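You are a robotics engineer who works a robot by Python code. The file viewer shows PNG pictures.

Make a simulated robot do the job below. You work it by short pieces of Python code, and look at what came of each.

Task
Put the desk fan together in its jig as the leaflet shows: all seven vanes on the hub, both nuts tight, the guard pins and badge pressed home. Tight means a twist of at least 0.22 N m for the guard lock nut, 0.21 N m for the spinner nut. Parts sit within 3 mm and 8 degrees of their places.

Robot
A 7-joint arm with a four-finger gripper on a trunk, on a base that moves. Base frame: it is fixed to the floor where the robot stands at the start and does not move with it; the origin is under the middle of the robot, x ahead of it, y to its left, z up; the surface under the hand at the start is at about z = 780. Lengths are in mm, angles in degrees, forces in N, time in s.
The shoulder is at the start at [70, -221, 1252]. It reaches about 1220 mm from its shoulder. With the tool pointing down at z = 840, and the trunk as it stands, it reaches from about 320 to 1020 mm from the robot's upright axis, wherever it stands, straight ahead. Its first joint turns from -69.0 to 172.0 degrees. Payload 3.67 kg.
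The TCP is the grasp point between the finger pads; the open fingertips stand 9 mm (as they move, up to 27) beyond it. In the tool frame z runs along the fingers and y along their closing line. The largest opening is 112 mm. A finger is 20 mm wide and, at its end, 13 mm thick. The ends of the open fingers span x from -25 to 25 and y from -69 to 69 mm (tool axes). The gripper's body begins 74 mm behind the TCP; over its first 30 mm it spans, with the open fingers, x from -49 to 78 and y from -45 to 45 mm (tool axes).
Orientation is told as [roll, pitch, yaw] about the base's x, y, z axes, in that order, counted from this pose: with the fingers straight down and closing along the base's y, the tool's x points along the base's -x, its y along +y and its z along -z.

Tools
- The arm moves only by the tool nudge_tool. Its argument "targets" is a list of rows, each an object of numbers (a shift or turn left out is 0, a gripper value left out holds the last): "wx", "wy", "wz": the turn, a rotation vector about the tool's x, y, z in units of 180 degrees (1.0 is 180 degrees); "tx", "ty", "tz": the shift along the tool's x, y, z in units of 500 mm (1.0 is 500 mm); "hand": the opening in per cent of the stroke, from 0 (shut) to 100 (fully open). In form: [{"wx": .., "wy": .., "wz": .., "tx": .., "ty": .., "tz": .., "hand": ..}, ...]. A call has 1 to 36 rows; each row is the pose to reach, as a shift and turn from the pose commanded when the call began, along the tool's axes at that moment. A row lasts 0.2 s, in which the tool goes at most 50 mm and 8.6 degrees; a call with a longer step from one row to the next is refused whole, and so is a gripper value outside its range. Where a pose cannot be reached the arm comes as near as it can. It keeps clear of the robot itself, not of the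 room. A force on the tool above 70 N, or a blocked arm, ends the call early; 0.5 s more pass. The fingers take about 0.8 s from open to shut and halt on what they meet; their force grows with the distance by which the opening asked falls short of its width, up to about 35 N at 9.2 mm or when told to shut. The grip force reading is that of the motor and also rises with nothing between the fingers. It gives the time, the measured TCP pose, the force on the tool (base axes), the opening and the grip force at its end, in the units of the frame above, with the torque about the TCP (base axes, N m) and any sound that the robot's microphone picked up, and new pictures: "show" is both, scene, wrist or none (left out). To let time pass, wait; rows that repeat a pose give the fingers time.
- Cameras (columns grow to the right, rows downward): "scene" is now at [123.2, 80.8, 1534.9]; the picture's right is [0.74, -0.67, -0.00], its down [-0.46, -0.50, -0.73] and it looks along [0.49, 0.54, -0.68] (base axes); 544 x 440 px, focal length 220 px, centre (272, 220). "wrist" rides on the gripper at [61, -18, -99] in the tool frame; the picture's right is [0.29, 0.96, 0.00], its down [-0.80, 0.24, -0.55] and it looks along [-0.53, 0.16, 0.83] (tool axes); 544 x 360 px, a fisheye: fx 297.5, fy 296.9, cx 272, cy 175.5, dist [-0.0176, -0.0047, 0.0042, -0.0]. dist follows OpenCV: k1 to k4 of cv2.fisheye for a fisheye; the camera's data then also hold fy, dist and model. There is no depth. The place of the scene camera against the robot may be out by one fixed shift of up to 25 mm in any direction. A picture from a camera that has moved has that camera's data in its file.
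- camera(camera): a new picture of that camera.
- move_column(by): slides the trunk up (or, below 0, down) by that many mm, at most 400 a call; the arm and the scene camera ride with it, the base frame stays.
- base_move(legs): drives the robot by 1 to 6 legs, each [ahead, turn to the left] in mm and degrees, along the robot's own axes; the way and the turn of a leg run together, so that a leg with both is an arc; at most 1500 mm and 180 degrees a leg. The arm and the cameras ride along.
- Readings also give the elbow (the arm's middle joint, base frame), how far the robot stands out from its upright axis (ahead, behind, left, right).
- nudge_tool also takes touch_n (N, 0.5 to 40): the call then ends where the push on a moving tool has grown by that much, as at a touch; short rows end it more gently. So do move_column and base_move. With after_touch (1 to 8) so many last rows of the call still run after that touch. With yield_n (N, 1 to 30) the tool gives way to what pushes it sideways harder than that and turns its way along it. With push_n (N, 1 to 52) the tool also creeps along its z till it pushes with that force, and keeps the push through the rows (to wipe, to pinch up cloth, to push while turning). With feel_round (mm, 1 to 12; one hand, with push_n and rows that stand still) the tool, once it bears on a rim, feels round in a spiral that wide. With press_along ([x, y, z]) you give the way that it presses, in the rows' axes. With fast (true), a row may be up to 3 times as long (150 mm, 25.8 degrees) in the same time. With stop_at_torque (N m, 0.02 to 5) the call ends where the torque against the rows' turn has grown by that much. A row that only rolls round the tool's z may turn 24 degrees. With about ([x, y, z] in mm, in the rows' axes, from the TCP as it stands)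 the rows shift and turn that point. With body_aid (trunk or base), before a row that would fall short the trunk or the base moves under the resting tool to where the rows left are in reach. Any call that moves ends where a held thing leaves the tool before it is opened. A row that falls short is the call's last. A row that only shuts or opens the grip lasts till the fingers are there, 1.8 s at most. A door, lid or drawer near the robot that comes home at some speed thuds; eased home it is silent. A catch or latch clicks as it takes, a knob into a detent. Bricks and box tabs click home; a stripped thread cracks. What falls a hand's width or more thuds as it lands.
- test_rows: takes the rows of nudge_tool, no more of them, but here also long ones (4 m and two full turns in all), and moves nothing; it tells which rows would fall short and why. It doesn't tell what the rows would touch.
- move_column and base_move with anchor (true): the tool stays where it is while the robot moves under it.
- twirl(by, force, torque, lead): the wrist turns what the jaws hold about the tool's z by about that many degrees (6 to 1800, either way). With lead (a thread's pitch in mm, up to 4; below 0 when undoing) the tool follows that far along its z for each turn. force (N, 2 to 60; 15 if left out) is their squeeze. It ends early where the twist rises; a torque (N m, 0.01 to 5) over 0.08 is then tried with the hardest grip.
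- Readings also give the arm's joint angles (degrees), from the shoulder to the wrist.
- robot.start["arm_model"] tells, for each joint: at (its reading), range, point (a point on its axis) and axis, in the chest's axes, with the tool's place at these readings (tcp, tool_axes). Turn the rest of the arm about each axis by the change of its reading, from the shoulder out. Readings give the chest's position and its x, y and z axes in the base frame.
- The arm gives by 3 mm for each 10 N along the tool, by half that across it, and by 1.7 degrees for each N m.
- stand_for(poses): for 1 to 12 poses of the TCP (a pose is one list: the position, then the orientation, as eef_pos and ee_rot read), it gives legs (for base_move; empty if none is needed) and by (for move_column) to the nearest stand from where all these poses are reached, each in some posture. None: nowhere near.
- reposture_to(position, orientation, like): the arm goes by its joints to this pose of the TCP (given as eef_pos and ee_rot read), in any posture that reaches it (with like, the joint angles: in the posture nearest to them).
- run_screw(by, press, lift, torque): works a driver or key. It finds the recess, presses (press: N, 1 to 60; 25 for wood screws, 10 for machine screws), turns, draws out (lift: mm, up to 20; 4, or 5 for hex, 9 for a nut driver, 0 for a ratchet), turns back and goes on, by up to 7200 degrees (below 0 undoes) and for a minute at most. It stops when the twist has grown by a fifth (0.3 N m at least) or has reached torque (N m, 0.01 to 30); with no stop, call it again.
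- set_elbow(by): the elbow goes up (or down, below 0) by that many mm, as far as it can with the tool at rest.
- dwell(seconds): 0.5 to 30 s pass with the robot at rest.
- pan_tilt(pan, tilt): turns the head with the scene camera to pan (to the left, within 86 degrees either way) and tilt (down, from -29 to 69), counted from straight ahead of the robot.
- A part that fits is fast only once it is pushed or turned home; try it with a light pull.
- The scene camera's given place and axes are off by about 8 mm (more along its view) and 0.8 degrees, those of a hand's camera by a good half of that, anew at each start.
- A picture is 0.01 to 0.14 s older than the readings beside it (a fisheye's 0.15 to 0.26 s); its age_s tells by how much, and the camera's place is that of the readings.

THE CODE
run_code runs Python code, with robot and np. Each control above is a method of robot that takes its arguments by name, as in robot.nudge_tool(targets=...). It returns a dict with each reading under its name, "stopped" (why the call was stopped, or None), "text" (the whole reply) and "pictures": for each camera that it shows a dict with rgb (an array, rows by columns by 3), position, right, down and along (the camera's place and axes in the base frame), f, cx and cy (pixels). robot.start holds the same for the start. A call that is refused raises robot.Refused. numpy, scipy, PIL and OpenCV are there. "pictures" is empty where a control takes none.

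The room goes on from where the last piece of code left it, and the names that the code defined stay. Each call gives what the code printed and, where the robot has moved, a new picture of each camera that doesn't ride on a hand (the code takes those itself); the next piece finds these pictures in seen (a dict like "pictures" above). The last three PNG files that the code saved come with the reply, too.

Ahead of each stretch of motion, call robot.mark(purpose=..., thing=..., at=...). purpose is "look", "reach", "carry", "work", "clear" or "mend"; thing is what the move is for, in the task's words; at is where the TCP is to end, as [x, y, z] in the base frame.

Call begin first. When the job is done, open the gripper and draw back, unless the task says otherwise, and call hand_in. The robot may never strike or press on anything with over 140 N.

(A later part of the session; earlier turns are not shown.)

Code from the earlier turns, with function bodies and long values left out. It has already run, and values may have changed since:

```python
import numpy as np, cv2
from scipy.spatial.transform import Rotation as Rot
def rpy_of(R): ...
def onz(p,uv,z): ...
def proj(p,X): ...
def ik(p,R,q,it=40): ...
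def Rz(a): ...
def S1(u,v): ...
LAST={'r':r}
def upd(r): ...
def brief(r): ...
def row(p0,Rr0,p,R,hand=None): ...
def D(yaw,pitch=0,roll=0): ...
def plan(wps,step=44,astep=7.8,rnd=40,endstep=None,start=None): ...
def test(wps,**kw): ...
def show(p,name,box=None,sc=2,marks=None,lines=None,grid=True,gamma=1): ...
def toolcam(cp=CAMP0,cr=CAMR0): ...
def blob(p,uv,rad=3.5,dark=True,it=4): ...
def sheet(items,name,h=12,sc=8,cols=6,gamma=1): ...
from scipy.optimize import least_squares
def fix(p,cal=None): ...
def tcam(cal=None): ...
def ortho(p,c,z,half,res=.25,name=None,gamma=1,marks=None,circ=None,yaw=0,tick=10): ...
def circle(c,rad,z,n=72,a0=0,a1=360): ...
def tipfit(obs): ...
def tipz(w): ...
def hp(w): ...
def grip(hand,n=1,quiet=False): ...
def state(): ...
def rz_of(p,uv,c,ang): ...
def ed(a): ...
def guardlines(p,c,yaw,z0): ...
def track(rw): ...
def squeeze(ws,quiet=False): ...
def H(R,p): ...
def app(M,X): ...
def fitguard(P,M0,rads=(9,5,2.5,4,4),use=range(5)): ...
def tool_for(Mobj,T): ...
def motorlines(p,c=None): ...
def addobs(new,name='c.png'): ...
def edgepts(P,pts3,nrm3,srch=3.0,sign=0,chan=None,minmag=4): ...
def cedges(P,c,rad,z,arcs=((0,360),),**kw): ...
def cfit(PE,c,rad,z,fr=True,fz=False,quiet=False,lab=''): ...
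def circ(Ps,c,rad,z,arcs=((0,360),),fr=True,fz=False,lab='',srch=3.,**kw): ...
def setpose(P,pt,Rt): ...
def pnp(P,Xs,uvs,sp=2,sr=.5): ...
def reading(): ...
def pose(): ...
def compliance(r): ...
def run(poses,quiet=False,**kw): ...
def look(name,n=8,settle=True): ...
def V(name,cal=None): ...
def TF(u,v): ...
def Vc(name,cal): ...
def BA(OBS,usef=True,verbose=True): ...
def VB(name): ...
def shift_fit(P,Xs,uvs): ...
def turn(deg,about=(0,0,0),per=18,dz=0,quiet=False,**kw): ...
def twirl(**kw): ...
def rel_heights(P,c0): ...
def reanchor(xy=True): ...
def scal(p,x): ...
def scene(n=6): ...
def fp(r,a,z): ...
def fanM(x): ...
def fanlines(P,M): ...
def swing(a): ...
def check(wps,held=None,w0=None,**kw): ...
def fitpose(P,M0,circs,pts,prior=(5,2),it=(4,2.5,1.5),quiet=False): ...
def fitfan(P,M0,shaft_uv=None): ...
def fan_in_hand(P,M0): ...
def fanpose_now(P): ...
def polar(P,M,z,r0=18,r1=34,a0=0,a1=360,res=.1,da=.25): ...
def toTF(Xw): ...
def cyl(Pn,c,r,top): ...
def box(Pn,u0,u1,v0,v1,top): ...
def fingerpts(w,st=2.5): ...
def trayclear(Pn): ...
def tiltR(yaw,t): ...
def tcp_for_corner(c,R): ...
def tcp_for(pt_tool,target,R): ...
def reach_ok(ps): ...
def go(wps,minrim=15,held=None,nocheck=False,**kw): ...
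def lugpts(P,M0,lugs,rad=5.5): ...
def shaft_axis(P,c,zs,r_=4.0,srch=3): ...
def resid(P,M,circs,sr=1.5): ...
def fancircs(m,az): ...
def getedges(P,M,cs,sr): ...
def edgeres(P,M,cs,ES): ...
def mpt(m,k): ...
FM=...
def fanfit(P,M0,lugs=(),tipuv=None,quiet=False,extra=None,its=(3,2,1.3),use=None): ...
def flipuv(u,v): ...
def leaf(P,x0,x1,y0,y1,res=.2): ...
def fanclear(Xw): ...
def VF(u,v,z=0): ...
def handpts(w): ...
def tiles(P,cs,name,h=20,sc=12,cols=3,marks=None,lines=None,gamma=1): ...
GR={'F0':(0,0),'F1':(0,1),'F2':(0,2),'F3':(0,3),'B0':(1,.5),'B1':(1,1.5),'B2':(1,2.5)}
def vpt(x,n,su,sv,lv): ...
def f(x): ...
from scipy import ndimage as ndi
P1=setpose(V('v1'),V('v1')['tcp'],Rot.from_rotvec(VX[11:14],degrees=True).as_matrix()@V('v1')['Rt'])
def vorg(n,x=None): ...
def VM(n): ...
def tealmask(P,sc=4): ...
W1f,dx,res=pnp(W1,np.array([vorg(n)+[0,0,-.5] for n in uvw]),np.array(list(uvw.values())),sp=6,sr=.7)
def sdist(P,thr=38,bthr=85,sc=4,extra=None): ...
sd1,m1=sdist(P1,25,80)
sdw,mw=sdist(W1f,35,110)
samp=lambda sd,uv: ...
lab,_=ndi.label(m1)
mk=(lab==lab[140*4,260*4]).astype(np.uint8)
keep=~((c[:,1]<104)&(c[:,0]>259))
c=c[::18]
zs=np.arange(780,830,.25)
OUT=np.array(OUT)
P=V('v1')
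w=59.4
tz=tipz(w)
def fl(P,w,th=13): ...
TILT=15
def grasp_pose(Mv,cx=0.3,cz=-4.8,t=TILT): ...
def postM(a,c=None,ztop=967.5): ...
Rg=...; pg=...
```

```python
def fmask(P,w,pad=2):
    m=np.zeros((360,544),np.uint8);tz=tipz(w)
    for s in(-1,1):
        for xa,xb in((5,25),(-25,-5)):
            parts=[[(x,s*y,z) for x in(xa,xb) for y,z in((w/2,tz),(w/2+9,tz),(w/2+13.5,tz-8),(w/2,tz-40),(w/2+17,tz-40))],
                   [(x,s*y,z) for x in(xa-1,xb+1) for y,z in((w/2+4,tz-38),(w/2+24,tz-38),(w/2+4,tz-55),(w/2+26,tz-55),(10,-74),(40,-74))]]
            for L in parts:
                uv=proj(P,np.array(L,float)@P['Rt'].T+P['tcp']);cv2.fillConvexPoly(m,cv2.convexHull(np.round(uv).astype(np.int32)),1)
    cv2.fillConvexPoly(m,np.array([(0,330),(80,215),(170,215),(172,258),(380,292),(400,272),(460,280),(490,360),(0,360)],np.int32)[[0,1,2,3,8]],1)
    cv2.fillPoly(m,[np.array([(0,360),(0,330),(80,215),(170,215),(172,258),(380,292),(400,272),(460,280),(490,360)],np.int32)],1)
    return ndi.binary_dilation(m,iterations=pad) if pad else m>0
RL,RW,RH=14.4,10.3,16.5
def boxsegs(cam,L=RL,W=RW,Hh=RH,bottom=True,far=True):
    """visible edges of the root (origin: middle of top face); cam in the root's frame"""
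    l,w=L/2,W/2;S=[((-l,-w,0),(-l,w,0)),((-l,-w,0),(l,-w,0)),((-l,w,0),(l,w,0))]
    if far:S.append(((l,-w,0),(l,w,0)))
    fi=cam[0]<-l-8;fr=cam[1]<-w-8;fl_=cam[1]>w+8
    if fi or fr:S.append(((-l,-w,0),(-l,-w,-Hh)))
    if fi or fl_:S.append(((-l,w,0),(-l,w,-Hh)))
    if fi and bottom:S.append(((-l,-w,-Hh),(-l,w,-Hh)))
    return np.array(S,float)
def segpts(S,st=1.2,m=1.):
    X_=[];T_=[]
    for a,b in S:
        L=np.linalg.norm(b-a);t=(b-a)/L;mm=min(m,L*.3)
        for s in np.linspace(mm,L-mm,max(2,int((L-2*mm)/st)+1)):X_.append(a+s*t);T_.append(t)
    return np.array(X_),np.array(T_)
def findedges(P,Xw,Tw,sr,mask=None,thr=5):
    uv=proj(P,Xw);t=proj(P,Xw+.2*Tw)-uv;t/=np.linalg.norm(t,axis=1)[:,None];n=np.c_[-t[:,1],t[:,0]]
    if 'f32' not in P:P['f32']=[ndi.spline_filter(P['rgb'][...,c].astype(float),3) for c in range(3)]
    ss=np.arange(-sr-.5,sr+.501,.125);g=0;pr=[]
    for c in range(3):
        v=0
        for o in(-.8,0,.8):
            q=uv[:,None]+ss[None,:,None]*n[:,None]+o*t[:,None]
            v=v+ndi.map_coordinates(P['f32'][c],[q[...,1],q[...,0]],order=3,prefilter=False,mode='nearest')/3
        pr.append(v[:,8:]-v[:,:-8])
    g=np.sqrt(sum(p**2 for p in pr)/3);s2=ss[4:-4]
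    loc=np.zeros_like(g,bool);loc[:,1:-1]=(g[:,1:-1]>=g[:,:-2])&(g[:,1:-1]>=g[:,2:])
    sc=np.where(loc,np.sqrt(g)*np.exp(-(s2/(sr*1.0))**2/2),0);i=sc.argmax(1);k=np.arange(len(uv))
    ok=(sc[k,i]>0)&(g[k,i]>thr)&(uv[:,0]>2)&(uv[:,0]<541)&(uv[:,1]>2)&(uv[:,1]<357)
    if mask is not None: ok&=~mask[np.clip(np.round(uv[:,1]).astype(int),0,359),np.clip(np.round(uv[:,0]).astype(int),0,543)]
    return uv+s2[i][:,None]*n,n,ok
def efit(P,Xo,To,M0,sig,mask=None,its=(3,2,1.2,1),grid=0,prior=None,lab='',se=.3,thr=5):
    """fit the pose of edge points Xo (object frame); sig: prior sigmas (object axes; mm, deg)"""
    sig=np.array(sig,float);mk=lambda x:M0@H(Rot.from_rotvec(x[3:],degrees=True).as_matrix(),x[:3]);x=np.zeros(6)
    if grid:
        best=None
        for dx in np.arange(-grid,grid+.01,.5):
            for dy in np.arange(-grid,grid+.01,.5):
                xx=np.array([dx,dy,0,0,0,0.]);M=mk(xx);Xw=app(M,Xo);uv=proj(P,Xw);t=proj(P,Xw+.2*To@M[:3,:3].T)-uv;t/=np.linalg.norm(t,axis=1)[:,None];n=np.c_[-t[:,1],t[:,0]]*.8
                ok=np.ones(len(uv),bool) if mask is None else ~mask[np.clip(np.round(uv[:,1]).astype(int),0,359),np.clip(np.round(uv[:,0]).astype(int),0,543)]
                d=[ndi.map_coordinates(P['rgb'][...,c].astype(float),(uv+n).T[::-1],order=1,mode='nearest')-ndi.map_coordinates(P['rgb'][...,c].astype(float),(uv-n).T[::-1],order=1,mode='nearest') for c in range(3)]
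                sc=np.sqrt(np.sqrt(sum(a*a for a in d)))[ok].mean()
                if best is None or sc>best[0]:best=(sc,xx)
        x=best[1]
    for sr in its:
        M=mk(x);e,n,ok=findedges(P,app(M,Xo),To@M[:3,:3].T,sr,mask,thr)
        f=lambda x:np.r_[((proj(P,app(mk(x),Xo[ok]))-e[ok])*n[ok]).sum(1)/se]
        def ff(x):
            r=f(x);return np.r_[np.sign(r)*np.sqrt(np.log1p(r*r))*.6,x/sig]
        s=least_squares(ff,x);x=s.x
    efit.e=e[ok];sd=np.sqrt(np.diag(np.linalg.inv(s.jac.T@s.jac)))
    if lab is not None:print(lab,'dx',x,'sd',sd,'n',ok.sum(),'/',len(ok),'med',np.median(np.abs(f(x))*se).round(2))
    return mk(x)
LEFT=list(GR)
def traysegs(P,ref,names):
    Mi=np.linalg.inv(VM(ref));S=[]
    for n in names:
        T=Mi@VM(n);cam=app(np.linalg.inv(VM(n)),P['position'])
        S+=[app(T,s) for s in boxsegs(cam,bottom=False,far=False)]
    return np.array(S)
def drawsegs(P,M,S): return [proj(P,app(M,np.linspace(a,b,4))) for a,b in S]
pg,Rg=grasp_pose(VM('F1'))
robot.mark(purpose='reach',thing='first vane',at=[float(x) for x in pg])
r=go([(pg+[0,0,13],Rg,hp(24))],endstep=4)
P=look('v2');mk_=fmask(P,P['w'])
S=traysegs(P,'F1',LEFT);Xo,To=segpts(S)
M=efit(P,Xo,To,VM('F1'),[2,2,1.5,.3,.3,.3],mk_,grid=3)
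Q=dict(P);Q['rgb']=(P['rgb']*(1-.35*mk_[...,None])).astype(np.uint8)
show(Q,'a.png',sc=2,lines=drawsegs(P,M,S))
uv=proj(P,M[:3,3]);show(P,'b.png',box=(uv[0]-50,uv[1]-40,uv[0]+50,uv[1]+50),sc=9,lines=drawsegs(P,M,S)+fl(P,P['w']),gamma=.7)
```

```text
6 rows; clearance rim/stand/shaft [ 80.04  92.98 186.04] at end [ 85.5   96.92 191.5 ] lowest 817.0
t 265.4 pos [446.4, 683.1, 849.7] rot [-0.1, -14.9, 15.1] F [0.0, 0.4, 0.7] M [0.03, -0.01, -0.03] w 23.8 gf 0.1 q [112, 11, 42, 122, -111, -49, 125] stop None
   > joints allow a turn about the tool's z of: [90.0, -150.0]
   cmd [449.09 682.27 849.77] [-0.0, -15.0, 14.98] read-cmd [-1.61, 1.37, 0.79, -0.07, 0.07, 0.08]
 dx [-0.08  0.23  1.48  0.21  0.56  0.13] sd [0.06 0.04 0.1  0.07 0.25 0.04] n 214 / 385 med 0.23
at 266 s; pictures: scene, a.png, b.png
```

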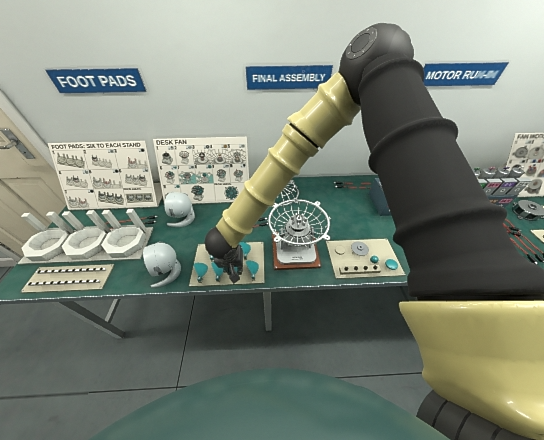

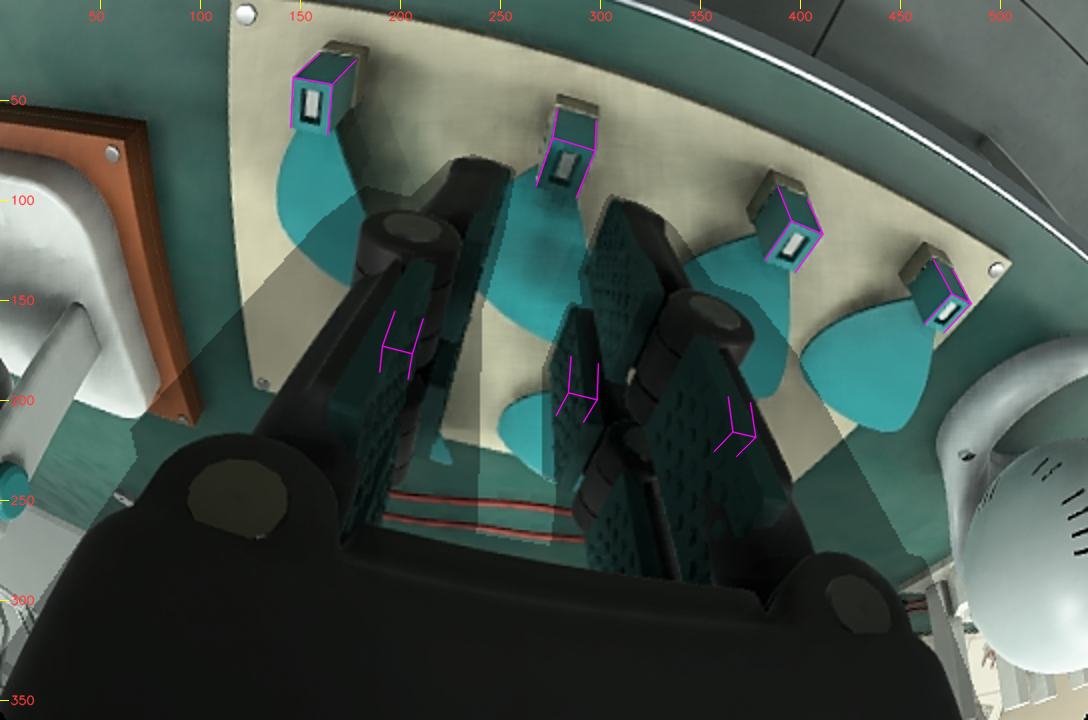

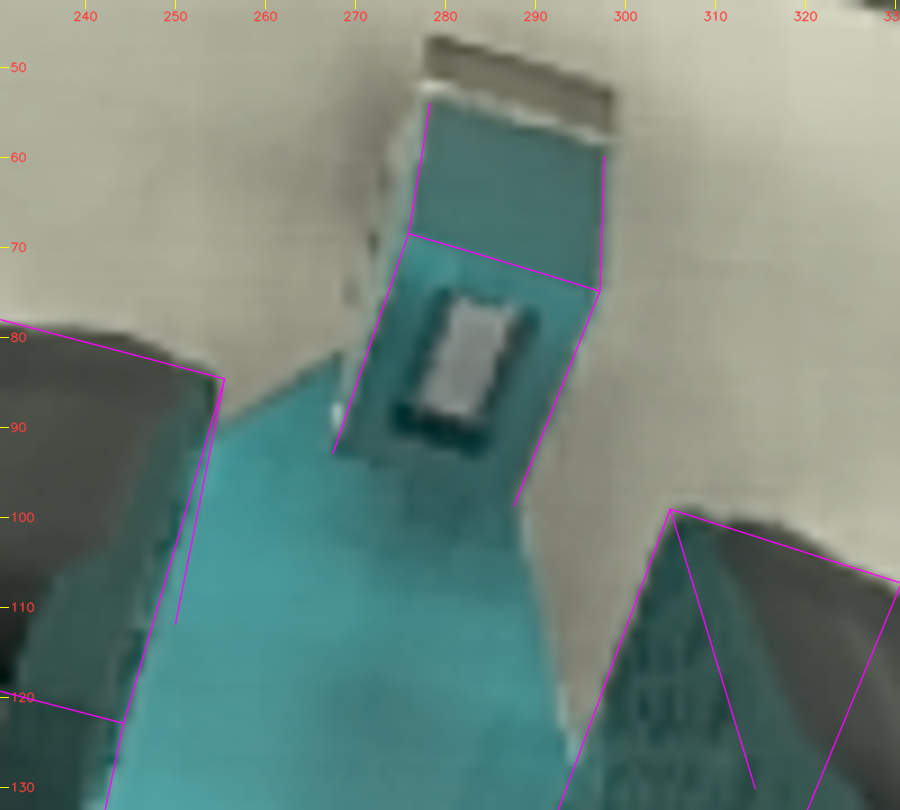

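```python
def flat(M): return H(Rz(np.degrees(np.arctan2(M[1,0],M[0,0]))),M[:3,3])
Mv=flat(M);pg,Rg=grasp_pose(Mv);print(pg)
r=go([(pg,Rg)],step=6,endstep=2,touch_n=5)
P=look('v3');mk_=fmask(P,P['w']);S=traysegs(P,'F1',LEFT);Xo,To=segpts(S)
M3=efit(P,Xo,To,Mv,[2,2,1.5,.3,.3,.3],mk_)
cor=app(np.linalg.inv(flat(M3)),P['tcp']+P['Rt']@[25,0,26.9]);print('finger corner in vane frame',cor)
uv=proj(P,M3[:3,3]);show(P,'b.png',box=(uv[0]-50,uv[1]-40,uv[0]+50,uv[1]+50),sc=9,lines=drawsegs(P,M3,S)+fl(P,P['w']),gamma=.7)
```

```text
[448.94 682.51 838.25]
4 rows; clearance rim/stand/shaft [ 85.53  96.7  191.53] at end [ 85.84  96.8  191.8 ] lowest 805.5
t 267.0 pos [449.2, 683.6, 838.6] rot [-0.1, -14.9, 15.1] F [0.4, 0.0, 0.1] M [0.0, -0.01, 0.01] w 23.8 gf 0.1 q [111, 10, 41, 122, -112, -49, 126] stop None
   > joints allow a turn about the tool's z of: [90.0, -150.0]
   cmd [448.94 682.51 838.25] [0.0, -15.0, 15.12] read-cmd [0.24, 1.13, 0.31, -0.13, 0.07, 0.0]
 dx [-0.94 -0.72 -0.11  0.29  0.54  0.13] sd [0.06 0.04 0.09 0.06 0.25 0.04] n 212 / 385 med 0.24
finger corner in vane frame [ 1.25  0.72 -4.69]
at 267 s; pictures: scene, b.png
```

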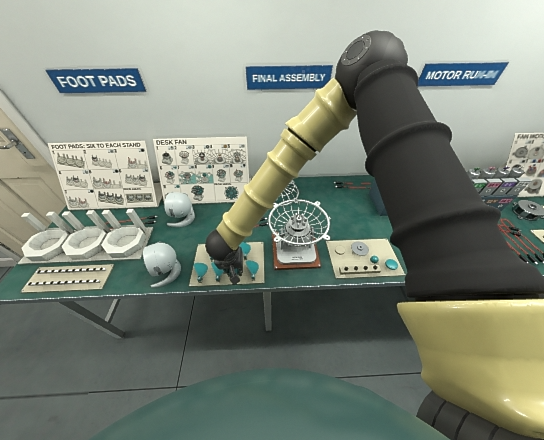

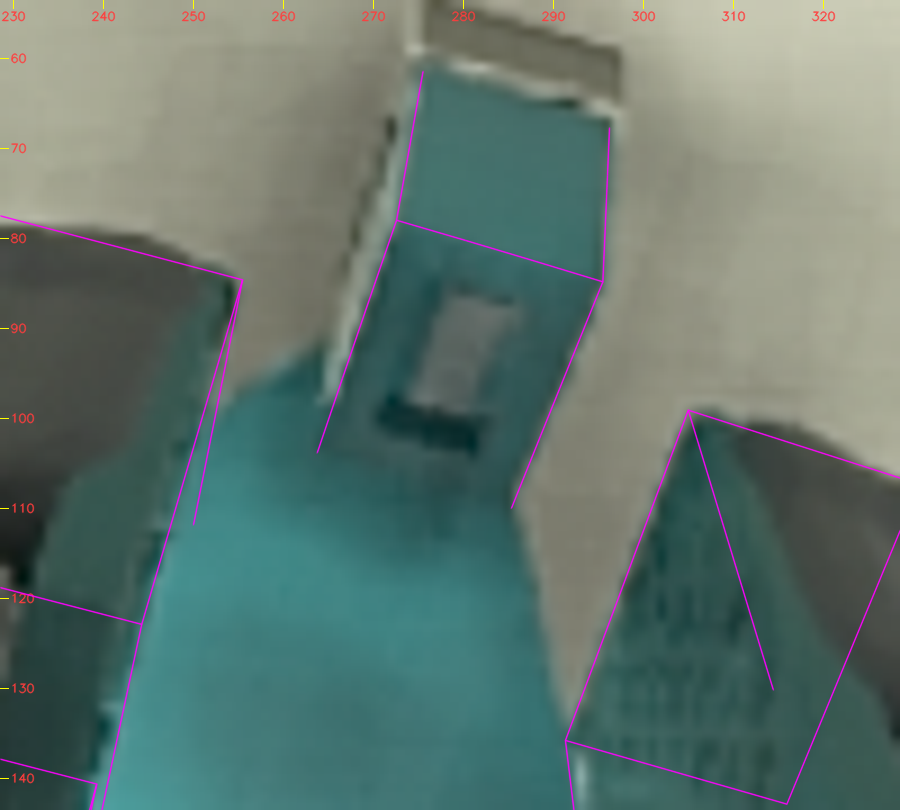

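```python
p,R=pose();d=Rz(15)@np.array([-1.2,-0.6,-0.3])
r=run([(p+d,R,hp(16)),(p+d,R,hp(11)),(p+d,R,hp(7)),(p+d,R,hp(3.5))])
P=look('v4');mk_=fmask(P,11);S=traysegs(P,'F1',[n for n in LEFT if n!='F1']);Xo,To=segpts(S)
M4=efit(P,Xo,To,flat(M3),[2,2,1.5,.3,.3,.3],mk_)
cor=app(np.linalg.inv(flat(M4)),P['tcp']+P['Rt']@[25,0,26.9]);print('finger corner in vane frame',cor);brief(LAST['r'])
S=traysegs(P,'F1',LEFT)
uv=proj(P,M4[:3,3]);show(P,'b.png',box=(uv[0]-50,uv[1]-40,uv[0]+50,uv[1]+50),sc=9,lines=drawsegs(P,M4,S)+fl(P,10.3),gamma=.6);show(P,'a.png',gamma=.7)
```

```text
t 269.2 pos [447.3, 683.1, 838.4] rot [0.1, -14.9, 15.0] F [-1.7, 3.6, 0.0] M [0.12, 0.0, -0.05] w 10.5 gf 22.5 q [111, 11, 41, 122, -112, -49, 126] stop None
   > mean force: [-0.83, 1.2, 0.05]
   > joints allow a turn about the tool's z of: [100.0, -150.0]
   cmd [447.93 681.62 837.95] [0.0, -15.0, 15.12] read-cmd [0.16, 1.3, 0.32, 0.08, 0.11, -0.08]
 dx [-0.37  0.45 -0.22 -0.03  0.52  0.08] sd [0.07 0.07 0.1  0.08 0.25 0.05] n 158 / 330 med 0.23
finger corner in vane frame [ 0.41 -0.33 -4.77]
t 269.7 pos [447.4, 683.1, 838.4] rot [0.2, -14.9, 14.9] F [-2.1, 3.6, -0.8] M [0.04, 0.03, -0.06] w 10.5 gf 22.2 q [111, 11, 41, 122, -112, -49, 126] stop None
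   > mean force: [-1.3, 3.22, 0.14]
at 270 s; pictures: scene, b.png, a.png
```

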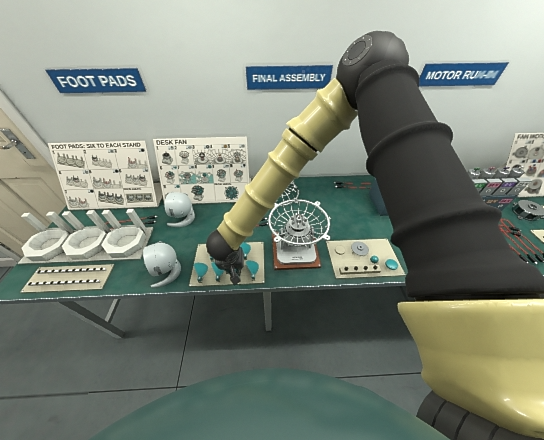

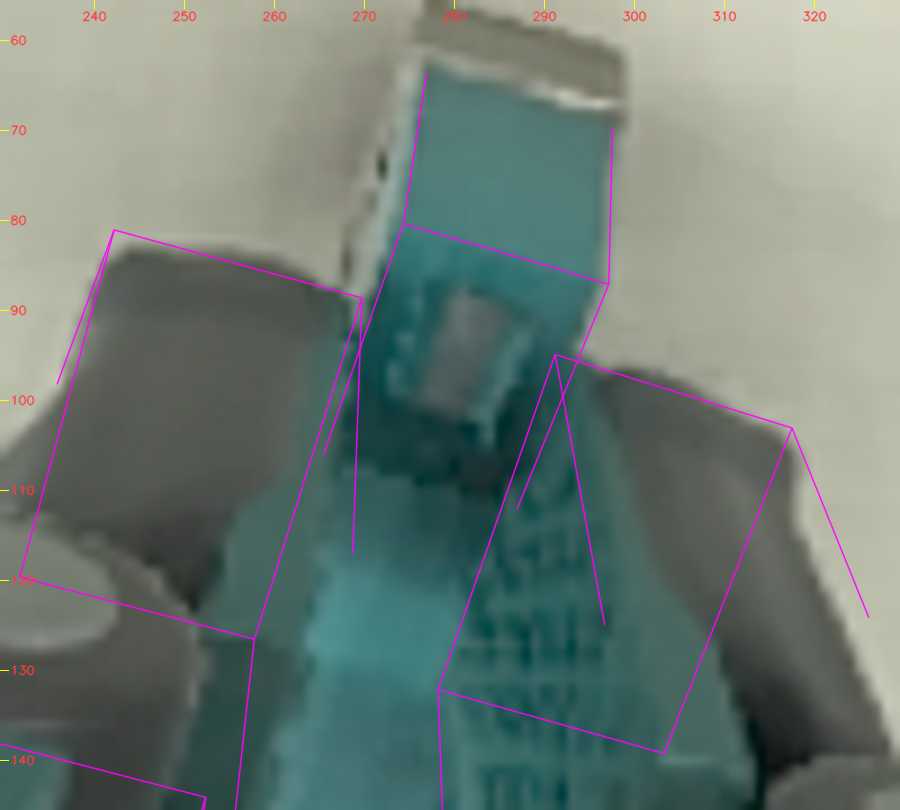

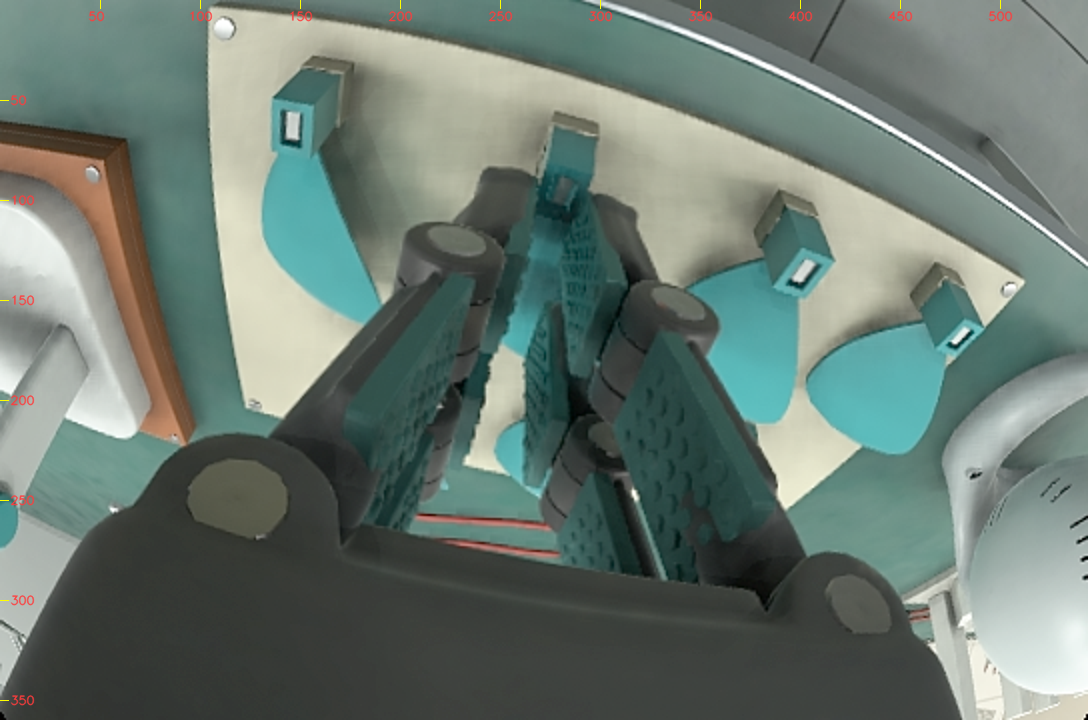

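```python
TV0=np.linalg.inv(H(P['Rt'],P['tcp']))@M4   # vane in the tool frame at the grasp
p,R=pose();pp,Rp=grasp_pose(postM(27.7))
robot.mark(purpose='carry',thing='first vane',at=[float(x) for x in pp])
s_=0.5*ed(105)
r=run([(p+s_+[0,0,z],R) for z in(2,6,11,17,24,30)])
P=look('v5')
def inhand(P,T0,sig=(1,.6,.7,1,2,1),lab='hand'):
    M0=H(P['Rt'],P['tcp'])@T0;l,w=RL/2,RW/2
    S=np.array([((-l,-w,0),(-l,w,0)),((-l,-w,0),(-l,-w,-RH)),((-l,w,0),(-l,w,-RH)),((-l,-w,-RH),(-l,w,-RH)),((-l,w,0),(-l+4,w,0))],float)
    Xo,To=segpts(S,.8);M=efit(P,Xo,To,M0,sig,None,its=(2.5,1.5,1),lab=lab,thr=3)
    return M,S
Mh,S=inhand(P,TV0)
uv=proj(P,Mh[:3,3]);show(P,'b.png',box=(uv[0]-50,uv[1]-45,uv[0]+50,uv[1]+45),sc=9,lines=drawsegs(P,Mh,S),gamma=.6);show(P,'a.png',gamma=.7)
```

```text
t 271.2 pos [447.8, 681.5, 867.0] rot [-0.1, -15.0, 15.1] F [-0.4, 0.6, -0.3] M [-0.03, 0.03, 0.0] w 10.5 gf 22.6 q [114, 12, 42, 124, -109, -50, 124] stop None
   > joints allow a turn about the tool's z of: [90.0, -160.0]
   cmd [447.81 682.1  867.95] [0.0, -15.0, 15.12] read-cmd [0.19, -1.15, -0.44, -0.09, 0.0, -0.05]
hand dx [-0.12 -0.38  0.19  0.53  1.96  0.14] sd [0.32 0.15 0.57 0.53 0.46 0.82] n 60 / 63 med 0.14
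at 272 s; pictures: scene, b.png, a.png
```

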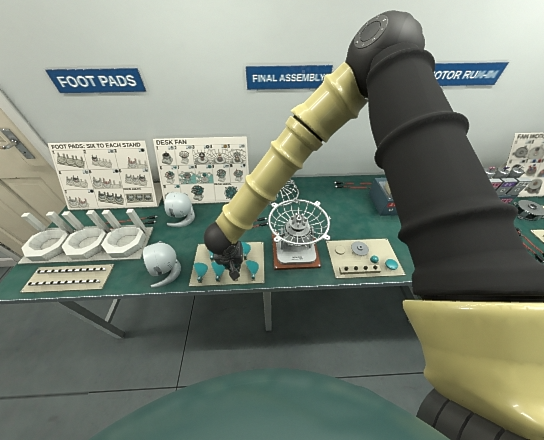

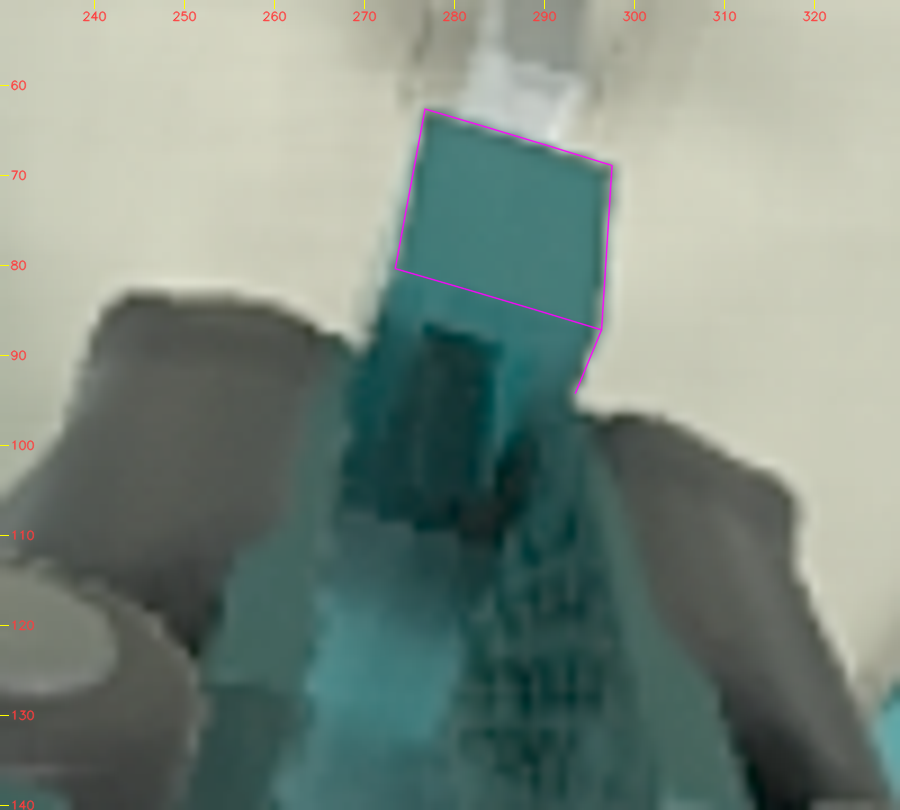

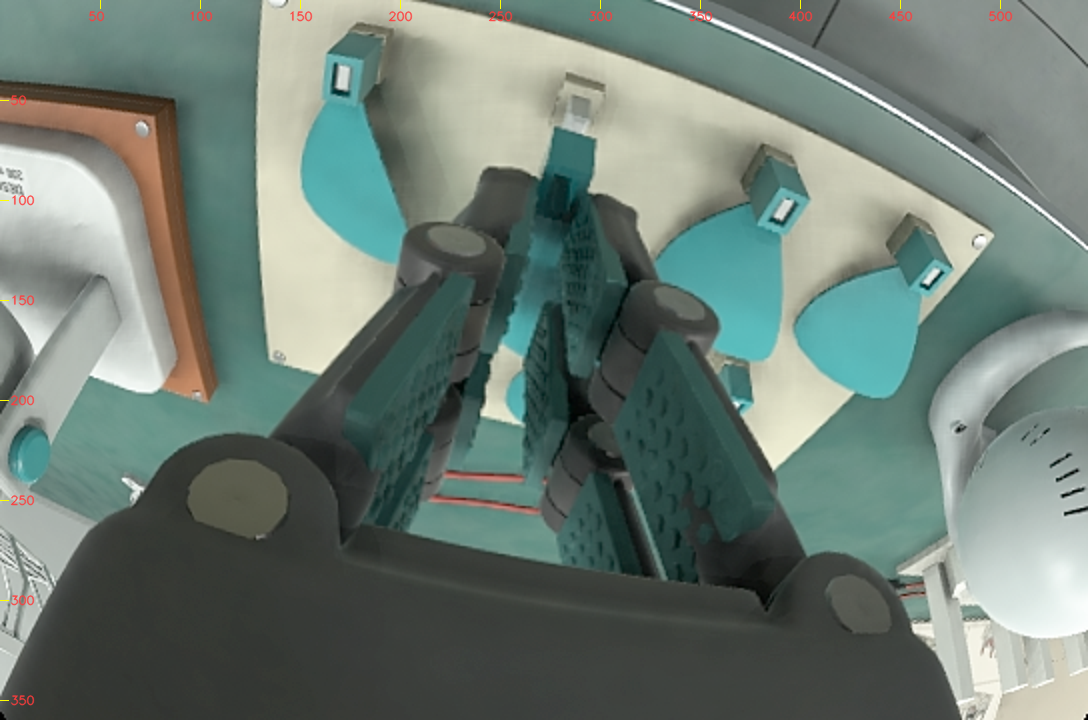

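```python
TV=np.linalg.inv(H(P['Rt'],P['tcp']))@Mh;print(TV0[:3,3],TV[:3,3])
HP=dict(rp=23.5,tl=7.,tw=2.6,ph=16.3,rb=8.9,bh=17.,R=34.,st=38.8,sr=3.3)
def arcsegs(r,z,a0=0,a1=360,n=None):
    n=n or max(6,int((a1-a0)/10));a=np.linspace(a0,a1,n+1);k=1/np.cos(np.radians((a1-a0)/n/2))**.5
    return [(fp(r*k,a[i],z),fp(r*k,a[i+1],z)) for i in range(n)]
def postsegs(k,h=None):
    h=h or HP;Rk=Rz(360/7*k);l,w=h['tl']/2,h['tw']/2;c=[np.array([h['rp']+a*l,b*w,h['ph']]) for a,b in((-1,-1),(1,-1),(1,1),(-1,1))]
    return [(Rk@c[i],Rk@c[(i+1)%4]) for i in range(4)]
V0=V('v0');MH=H(Rz(27.7),[608.4,485.5,951])
S=np.array(sum([postsegs(k) for k in range(7)],[])+arcsegs(8.9,17)+arcsegs(34,0))
Xo,To=segpts(S,.8,.4)
M=efit(V0,Xo,To,MH,[2,2,2,.5,.5,2],fmask(V0,77),grid=2)
show(V0,'a.png',box=(180,65,350,230),sc=6,lines=drawsegs(V0,M,S));show(V0,'b.png',box=(180,65,350,230),sc=6)
```

```text
[24.16  0.32 22.18] [24.23 -0.06 21.97]
 dx [ 0.38  1.3   0.52  0.16 -0.34 -0.3 ] sd [0.03 0.05 0.09 0.1  0.1  0.09] n 400 / 478 med 0.28
at 272 s; pictures: a.png, b.png
```

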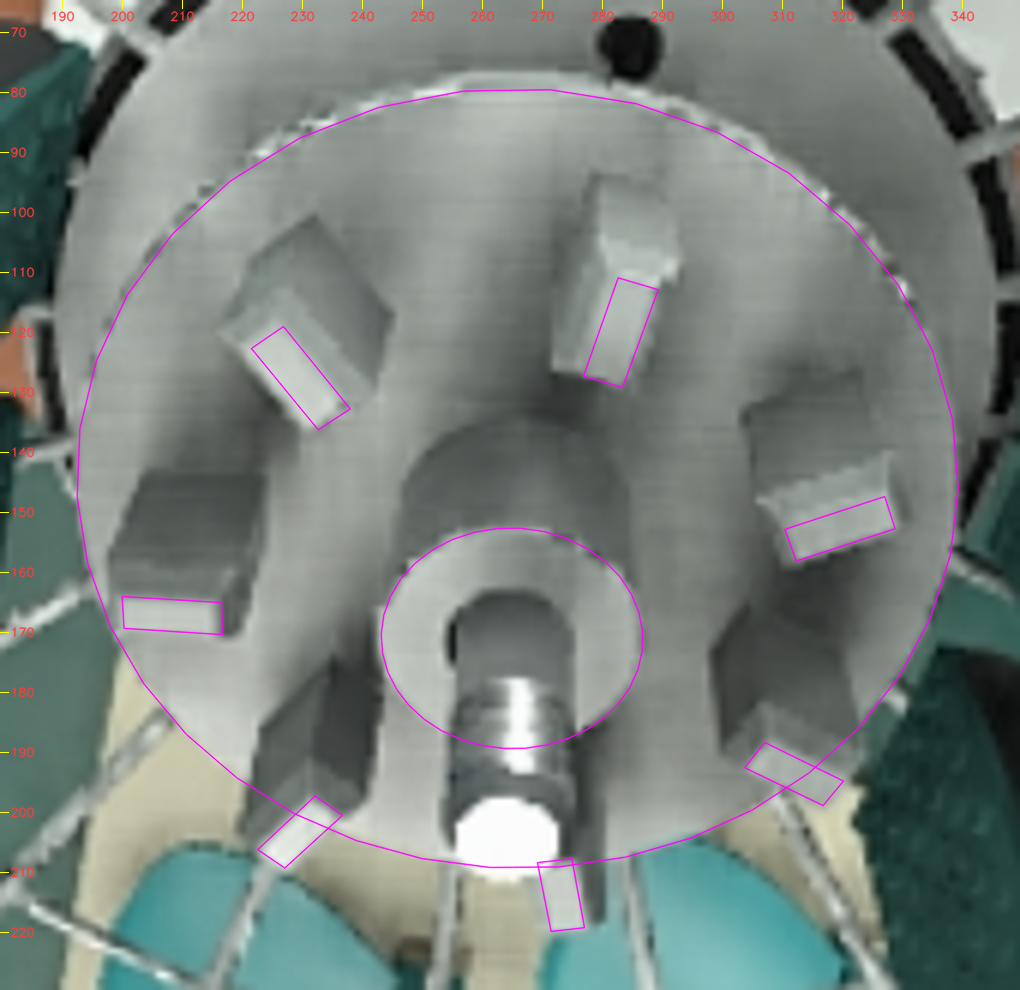

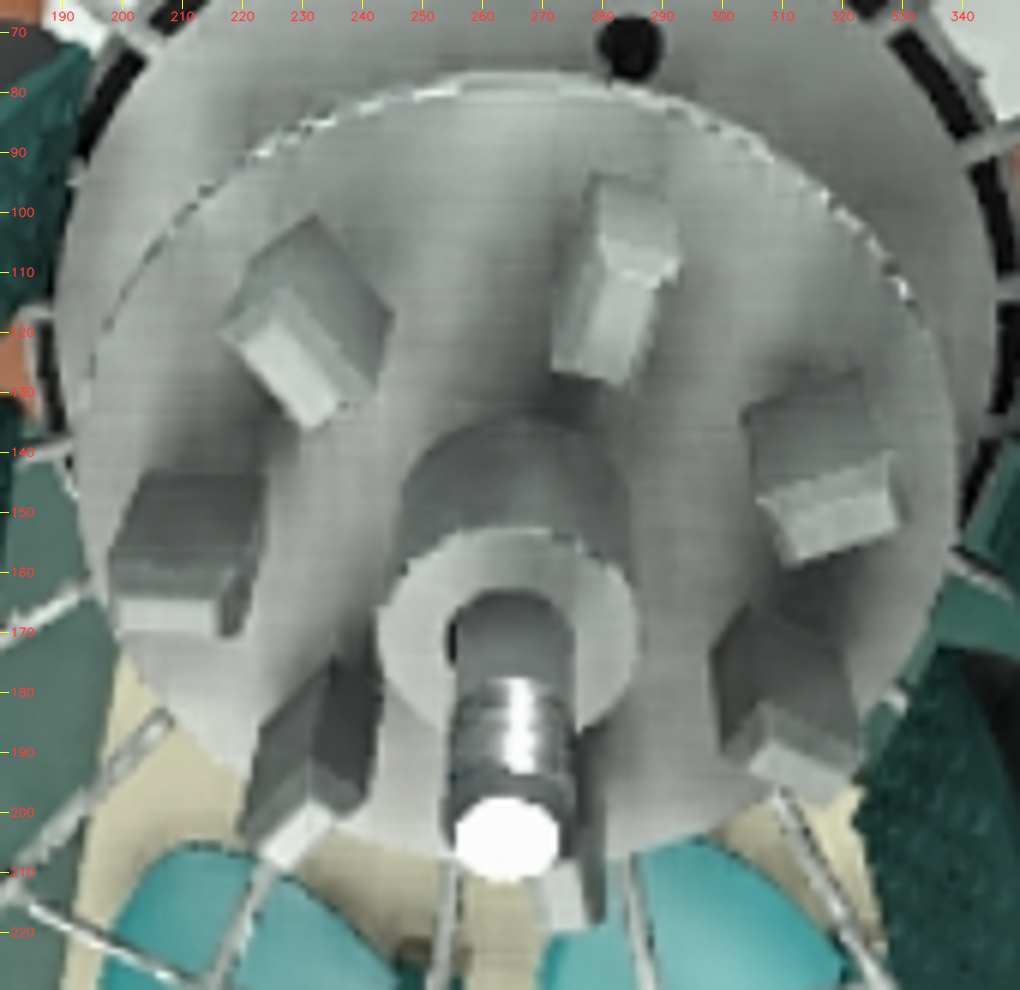

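```python
HP['R']=33.6
VPTS=np.array([(x,y,z) for x in(-7.2,7.2) for y in(-5.2,5.2) for z in(0,-8,-16.5)]+[(20,11.6,-3),(30,17.6,-1),(40,23,0),(50,27.5,0),(59,29,-1),(65,25,-3),(68,16,-6),(67,6,-9),(64,-6,-14),(57,-18,-21),(50,-19,-23.5),(35,-17.5,-22),(22,-12.7,-18.5)],float)
MHUB=H(Rz(27.5),[608.6,486.6,951.3])
def seatM(k,MH=None):
    MH=MHUB if MH is None else MH
    return flat(MH)@H(Rz(360/7*k),Rz(360/7*k)@[23.5,0,16.5])
def place_pose(Ms,TV,up=0.,keep=0.3):
    """tool pose that stands the held vane upright (bar 'keep' of its pitch) with its slot over the post"""
    yaw=np.degrees(np.arctan2(Ms[1,0],Ms[0,0]))
    E=tiltR(0,TILT)@TV[:3,:3];pitch=np.degrees(np.arcsin(-E[2,0]))
    R=tiltR(yaw,TILT+(1-keep)*pitch)
    pb=app(TV,np.array([0,0,-RH+3]))
    return tcp_for(pb,app(Ms,np.array([0,0,-RH+3+up])),R),R
ph,Rh=place_pose(seatM(0),TV,up=16.3+5);print(ph,rpy_of(Rh))
p,R=pose()
wps=[(np.r_[p[:2],1048],R),(np.r_[ph[:2],1048],Rh),(ph,Rh)]
r=go(wps,held=app(TV,VPTS),rnd=30,endstep=4,minrim=6)
P=look('v6');show(P,'a.png',gamma=.8)
```

```text
[ 644.6   505.27 1017.11] [  0.   -16.73  27.5 ]
15 rows; clearance rim/stand/shaft [ 8.44 39.79  9.16] at end [ 8.44 39.79 10.91] lowest 820.8
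t 275.2 pos [646.6, 505.5, 1014.7] rot [0.0, -16.4, 27.6] F [0.0, -0.7, -0.5] M [-0.03, -0.02, 0.0] w 10.5 gf 21.9 q [131, 44, 36, 122, -93, -49, 67] stop None
   > joints allow a turn about the tool's z of: [100.0, -240.0]
   cmd [ 644.6   505.27 1017.11] [0.0, -16.73, 27.5] read-cmd [1.98, -0.01, -1.67, -0.11, 0.31, 0.11]
at 276 s; pictures: scene, a.png
```

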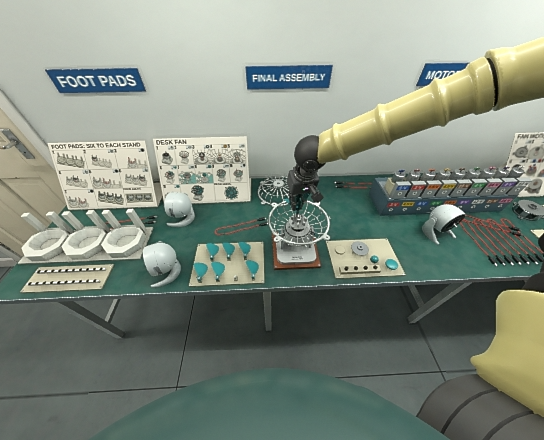

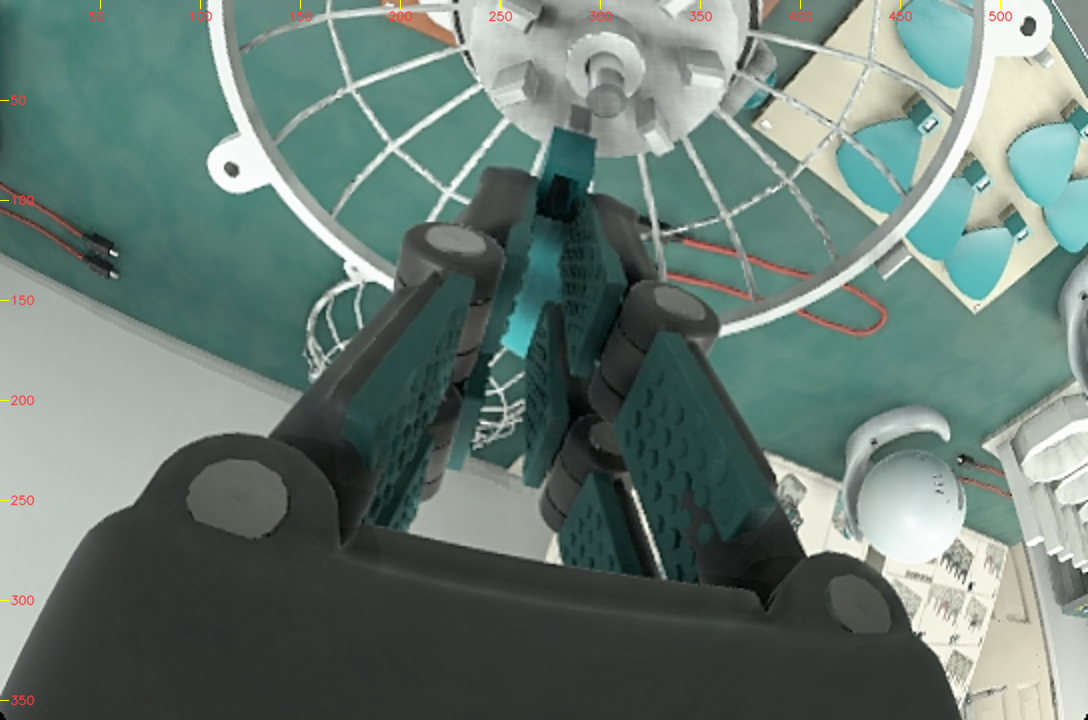

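```python
DONE=[]
def hubmodel(P,MH,k,done):
    cam=app(np.linalg.inv(MH),P['position']);S=[]
    for j in range(7):
        if j in done or j==k: continue
        S+=postsegs(j)
    S+=arcsegs(8.9,17)
    if len(done)<3: S+=arcsegs(HP['R'],0)
    for j in done:
        T=H(Rz(360/7*j),Rz(360/7*j)@[23.5,0,16.5]);l,w=RL/2,RW/2
        S+=[app(T,np.array(s,float)) for s in(((-l,-w,0),(-l,w,0)),((-l,-w,0),(l,-w,0)),((-l,w,0),(l,w,0)))]
    return np.array(S)
def hubmask(P,MH,Mheld=None,w=11):
    m=fmask(P,w).astype(np.uint8)
    L=np.array([fp(4.6,a,z) for a in range(0,360,30) for z in(17,38)]);cv2.fillConvexPoly(m,cv2.convexHull(np.round(proj(P,app(MH,L))).astype(np.int32)),1)
    if Mheld is not None:
        L=np.array([(x,y,z) for x in(-8.2,8) for y in(-6.2,6.2) for z in(0,-17)]);cv2.fillConvexPoly(m,cv2.convexHull(np.round(proj(P,app(Mheld,L))).astype(np.int32)),1)
    return m>0
def hubfit(P,k,MH0,Mheld=None,grid=3,sig=(3,3,2,.4,.4,2)):
    S=hubmodel(P,MH0,k,DONE);Xo,To=segpts(S,.8,.4)
    M=efit(P,Xo,To,MH0,sig,hubmask(P,MH0,Mheld),grid=grid,its=(2,1.3,1),lab='hub',thr=4)
    M=efit(P,Xo,To,H(MH0[:3,:3],M[:3,3]),sig,hubmask(P,M,Mheld),its=(2,1.3,1,1),lab='hub',thr=4)
    return M,S
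Mh,Sh=inhand(P,TV0);TV=np.linalg.inv(H(P['Rt'],P['tcp']))@Mh
M,S=hubfit(P,0,MHUB,Mh)
def rel(Mh,M,k):
    Ms=M@H(Rz(360/7*k),Rz(360/7*k)@[23.5,0,16.5]);T=np.linalg.inv(Ms)@Mh
    print('slot mouth vs post top',app(T,np.array([0,0,-RH]))-[0,0,-.2],'root top vs seat',T[:3,3],'rot',Rot.from_matrix(T[:3,:3]).as_rotvec(degrees=True));return T
rel(Mh,M,0);print(M[:3,3],np.degrees(np.arctan2(M[1,0],M[0,0])))
show(P,'b.png',box=(225,0,385,115),sc=7,lines=drawsegs(P,M,S)+drawsegs(P,Mh,Sh),gamma=.8);show(P,'a.png',box=(225,0,385,115),sc=7)
```

```text
hand dx [-0.12 -0.4   0.24  0.35  1.97  0.15] sd [0.33 0.15 0.58 0.55 0.53 0.85] n 53 / 63 med 0.15
hub dx [-0.98  1.5   2.1   0.52 -0.58  0.59] sd [0.11 0.05 0.2  0.14 0.17 0.13] n 264 / 456 med 0.31
hub dx [-0.28 -0.31  1.04 -0.05 -0.82  0.42] sd [0.09 0.04 0.17 0.13 0.14 0.13] n 277 / 456 med 0.26
slot mouth vs post top [ 1.46 -1.44  1.55] root top vs seat [ 1.91 -1.55 17.85] rot [ 0.37  1.57 -0.06]
[606.93 487.08 954.44] 27.923870025350276
at 276 s; pictures: b.png, a.png
```

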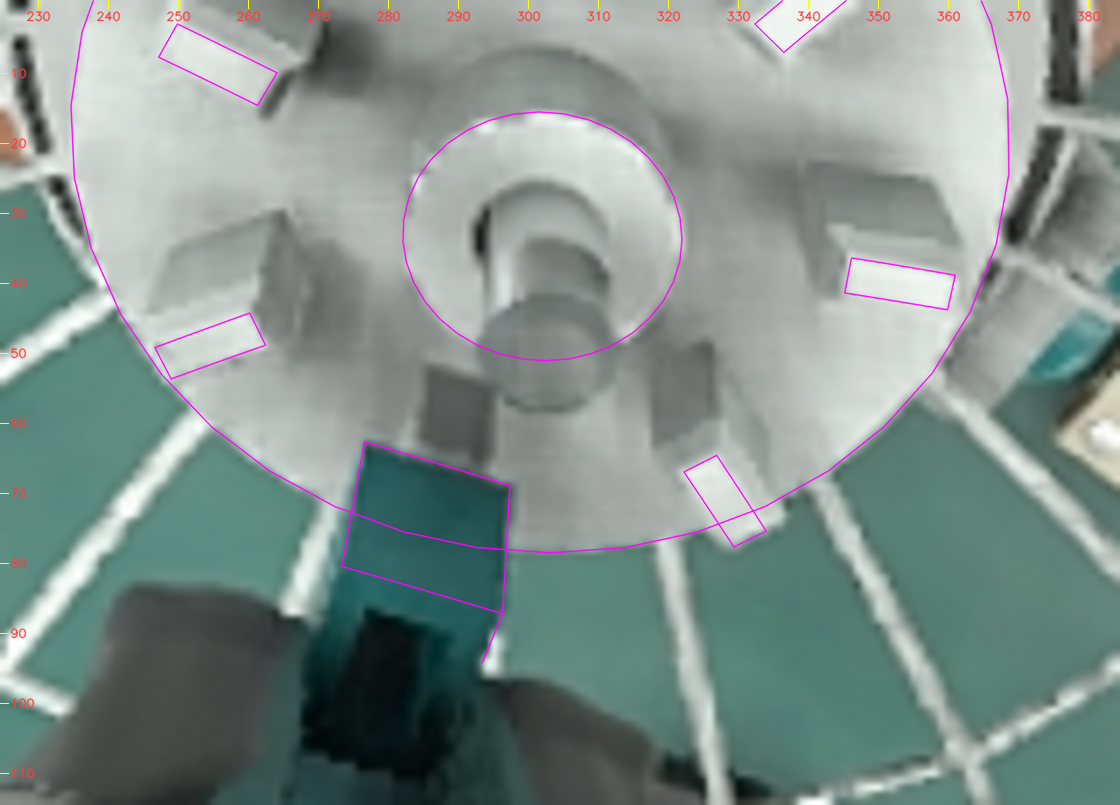

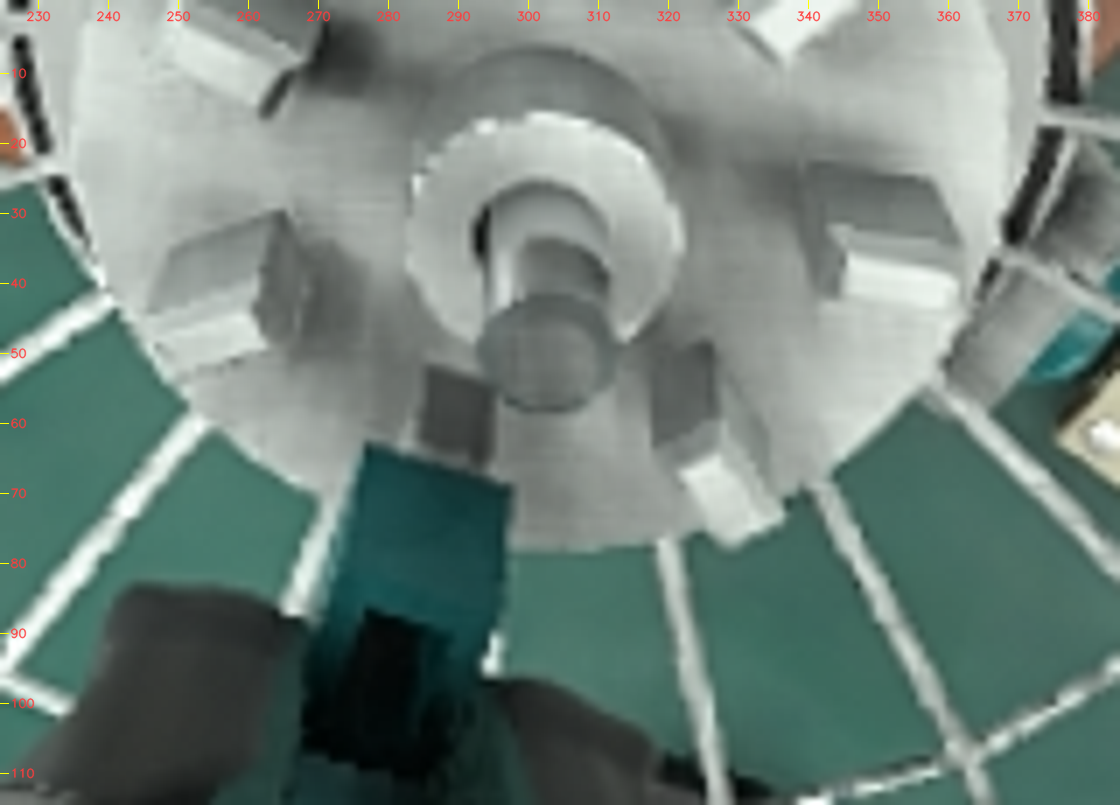

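```python
print(FM)
M0=H(Rz(15.05),[607,487,923.5])
Mf=fanfit(P,M0,lugs=(315,135),use=[0,1,4,6])
print('hub in fan',app(np.linalg.inv(Mf),M[:3,3]))
Mf0=fanfit(V0,H(Rz(15.05),[608.4,485.5,922.4]),lugs=(225,),use=[0,1,4,6])
Mq,_=hubfit(V0,-1,H(Rz(27.5),[608.2,486.8,951.5]),grid=0);print('hub in fan (v0)',app(np.linalg.inv(Mf0),Mq[:3,3]))
show(P,'a.png',lines=fanlines(P,Mf))
```

```text
{'gx': np.float64(0.13283397670692204), 'gy': np.float64(-0.2603472511453149), 'rimo': np.float64(103.76697300257688), 'rimi': np.float64(98.98688229063035), 'rimz': np.float64(40.49997210610198), 'plr': np.float64(42.492674718630866), 'nuto': np.float64(23.1962101576888), 'nuti': np.float64(15.865119425123938), 'nutz': np.float64(16.33966752288232), 'tipz': np.float64(68.59653300071622), 'lugz': np.float64(40.338344073868825)}
fan [606.52 487.17 923.41] [-0.06, -0.33, 14.85] n 59 med 0.07 [[-0.0, 0.0], [-0.4, -0.0]]
hub in fan [ 0.55 -0.23 31.04]
fan [608.38 485.53 922.37] [-0.12, -0.14, 15.04] n 88 med 0.31 [[-0.0, -0.0]]
hub dx [ 0.1  -0.57  1.03  0.13  0.02  1.14] sd [0.08 0.09 0.26 0.22 0.37 0.32] n 79 / 478 med 0.21
hub dx [ 0.01 -0.01  0.01  0.15  0.04  1.11] sd [0.08 0.09 0.3  0.24 0.37 0.32] n 77 / 478 med 0.15
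hub in fan (v0) [ 0.46  0.67 30.16]
at 276 s; pictures: a.png
```

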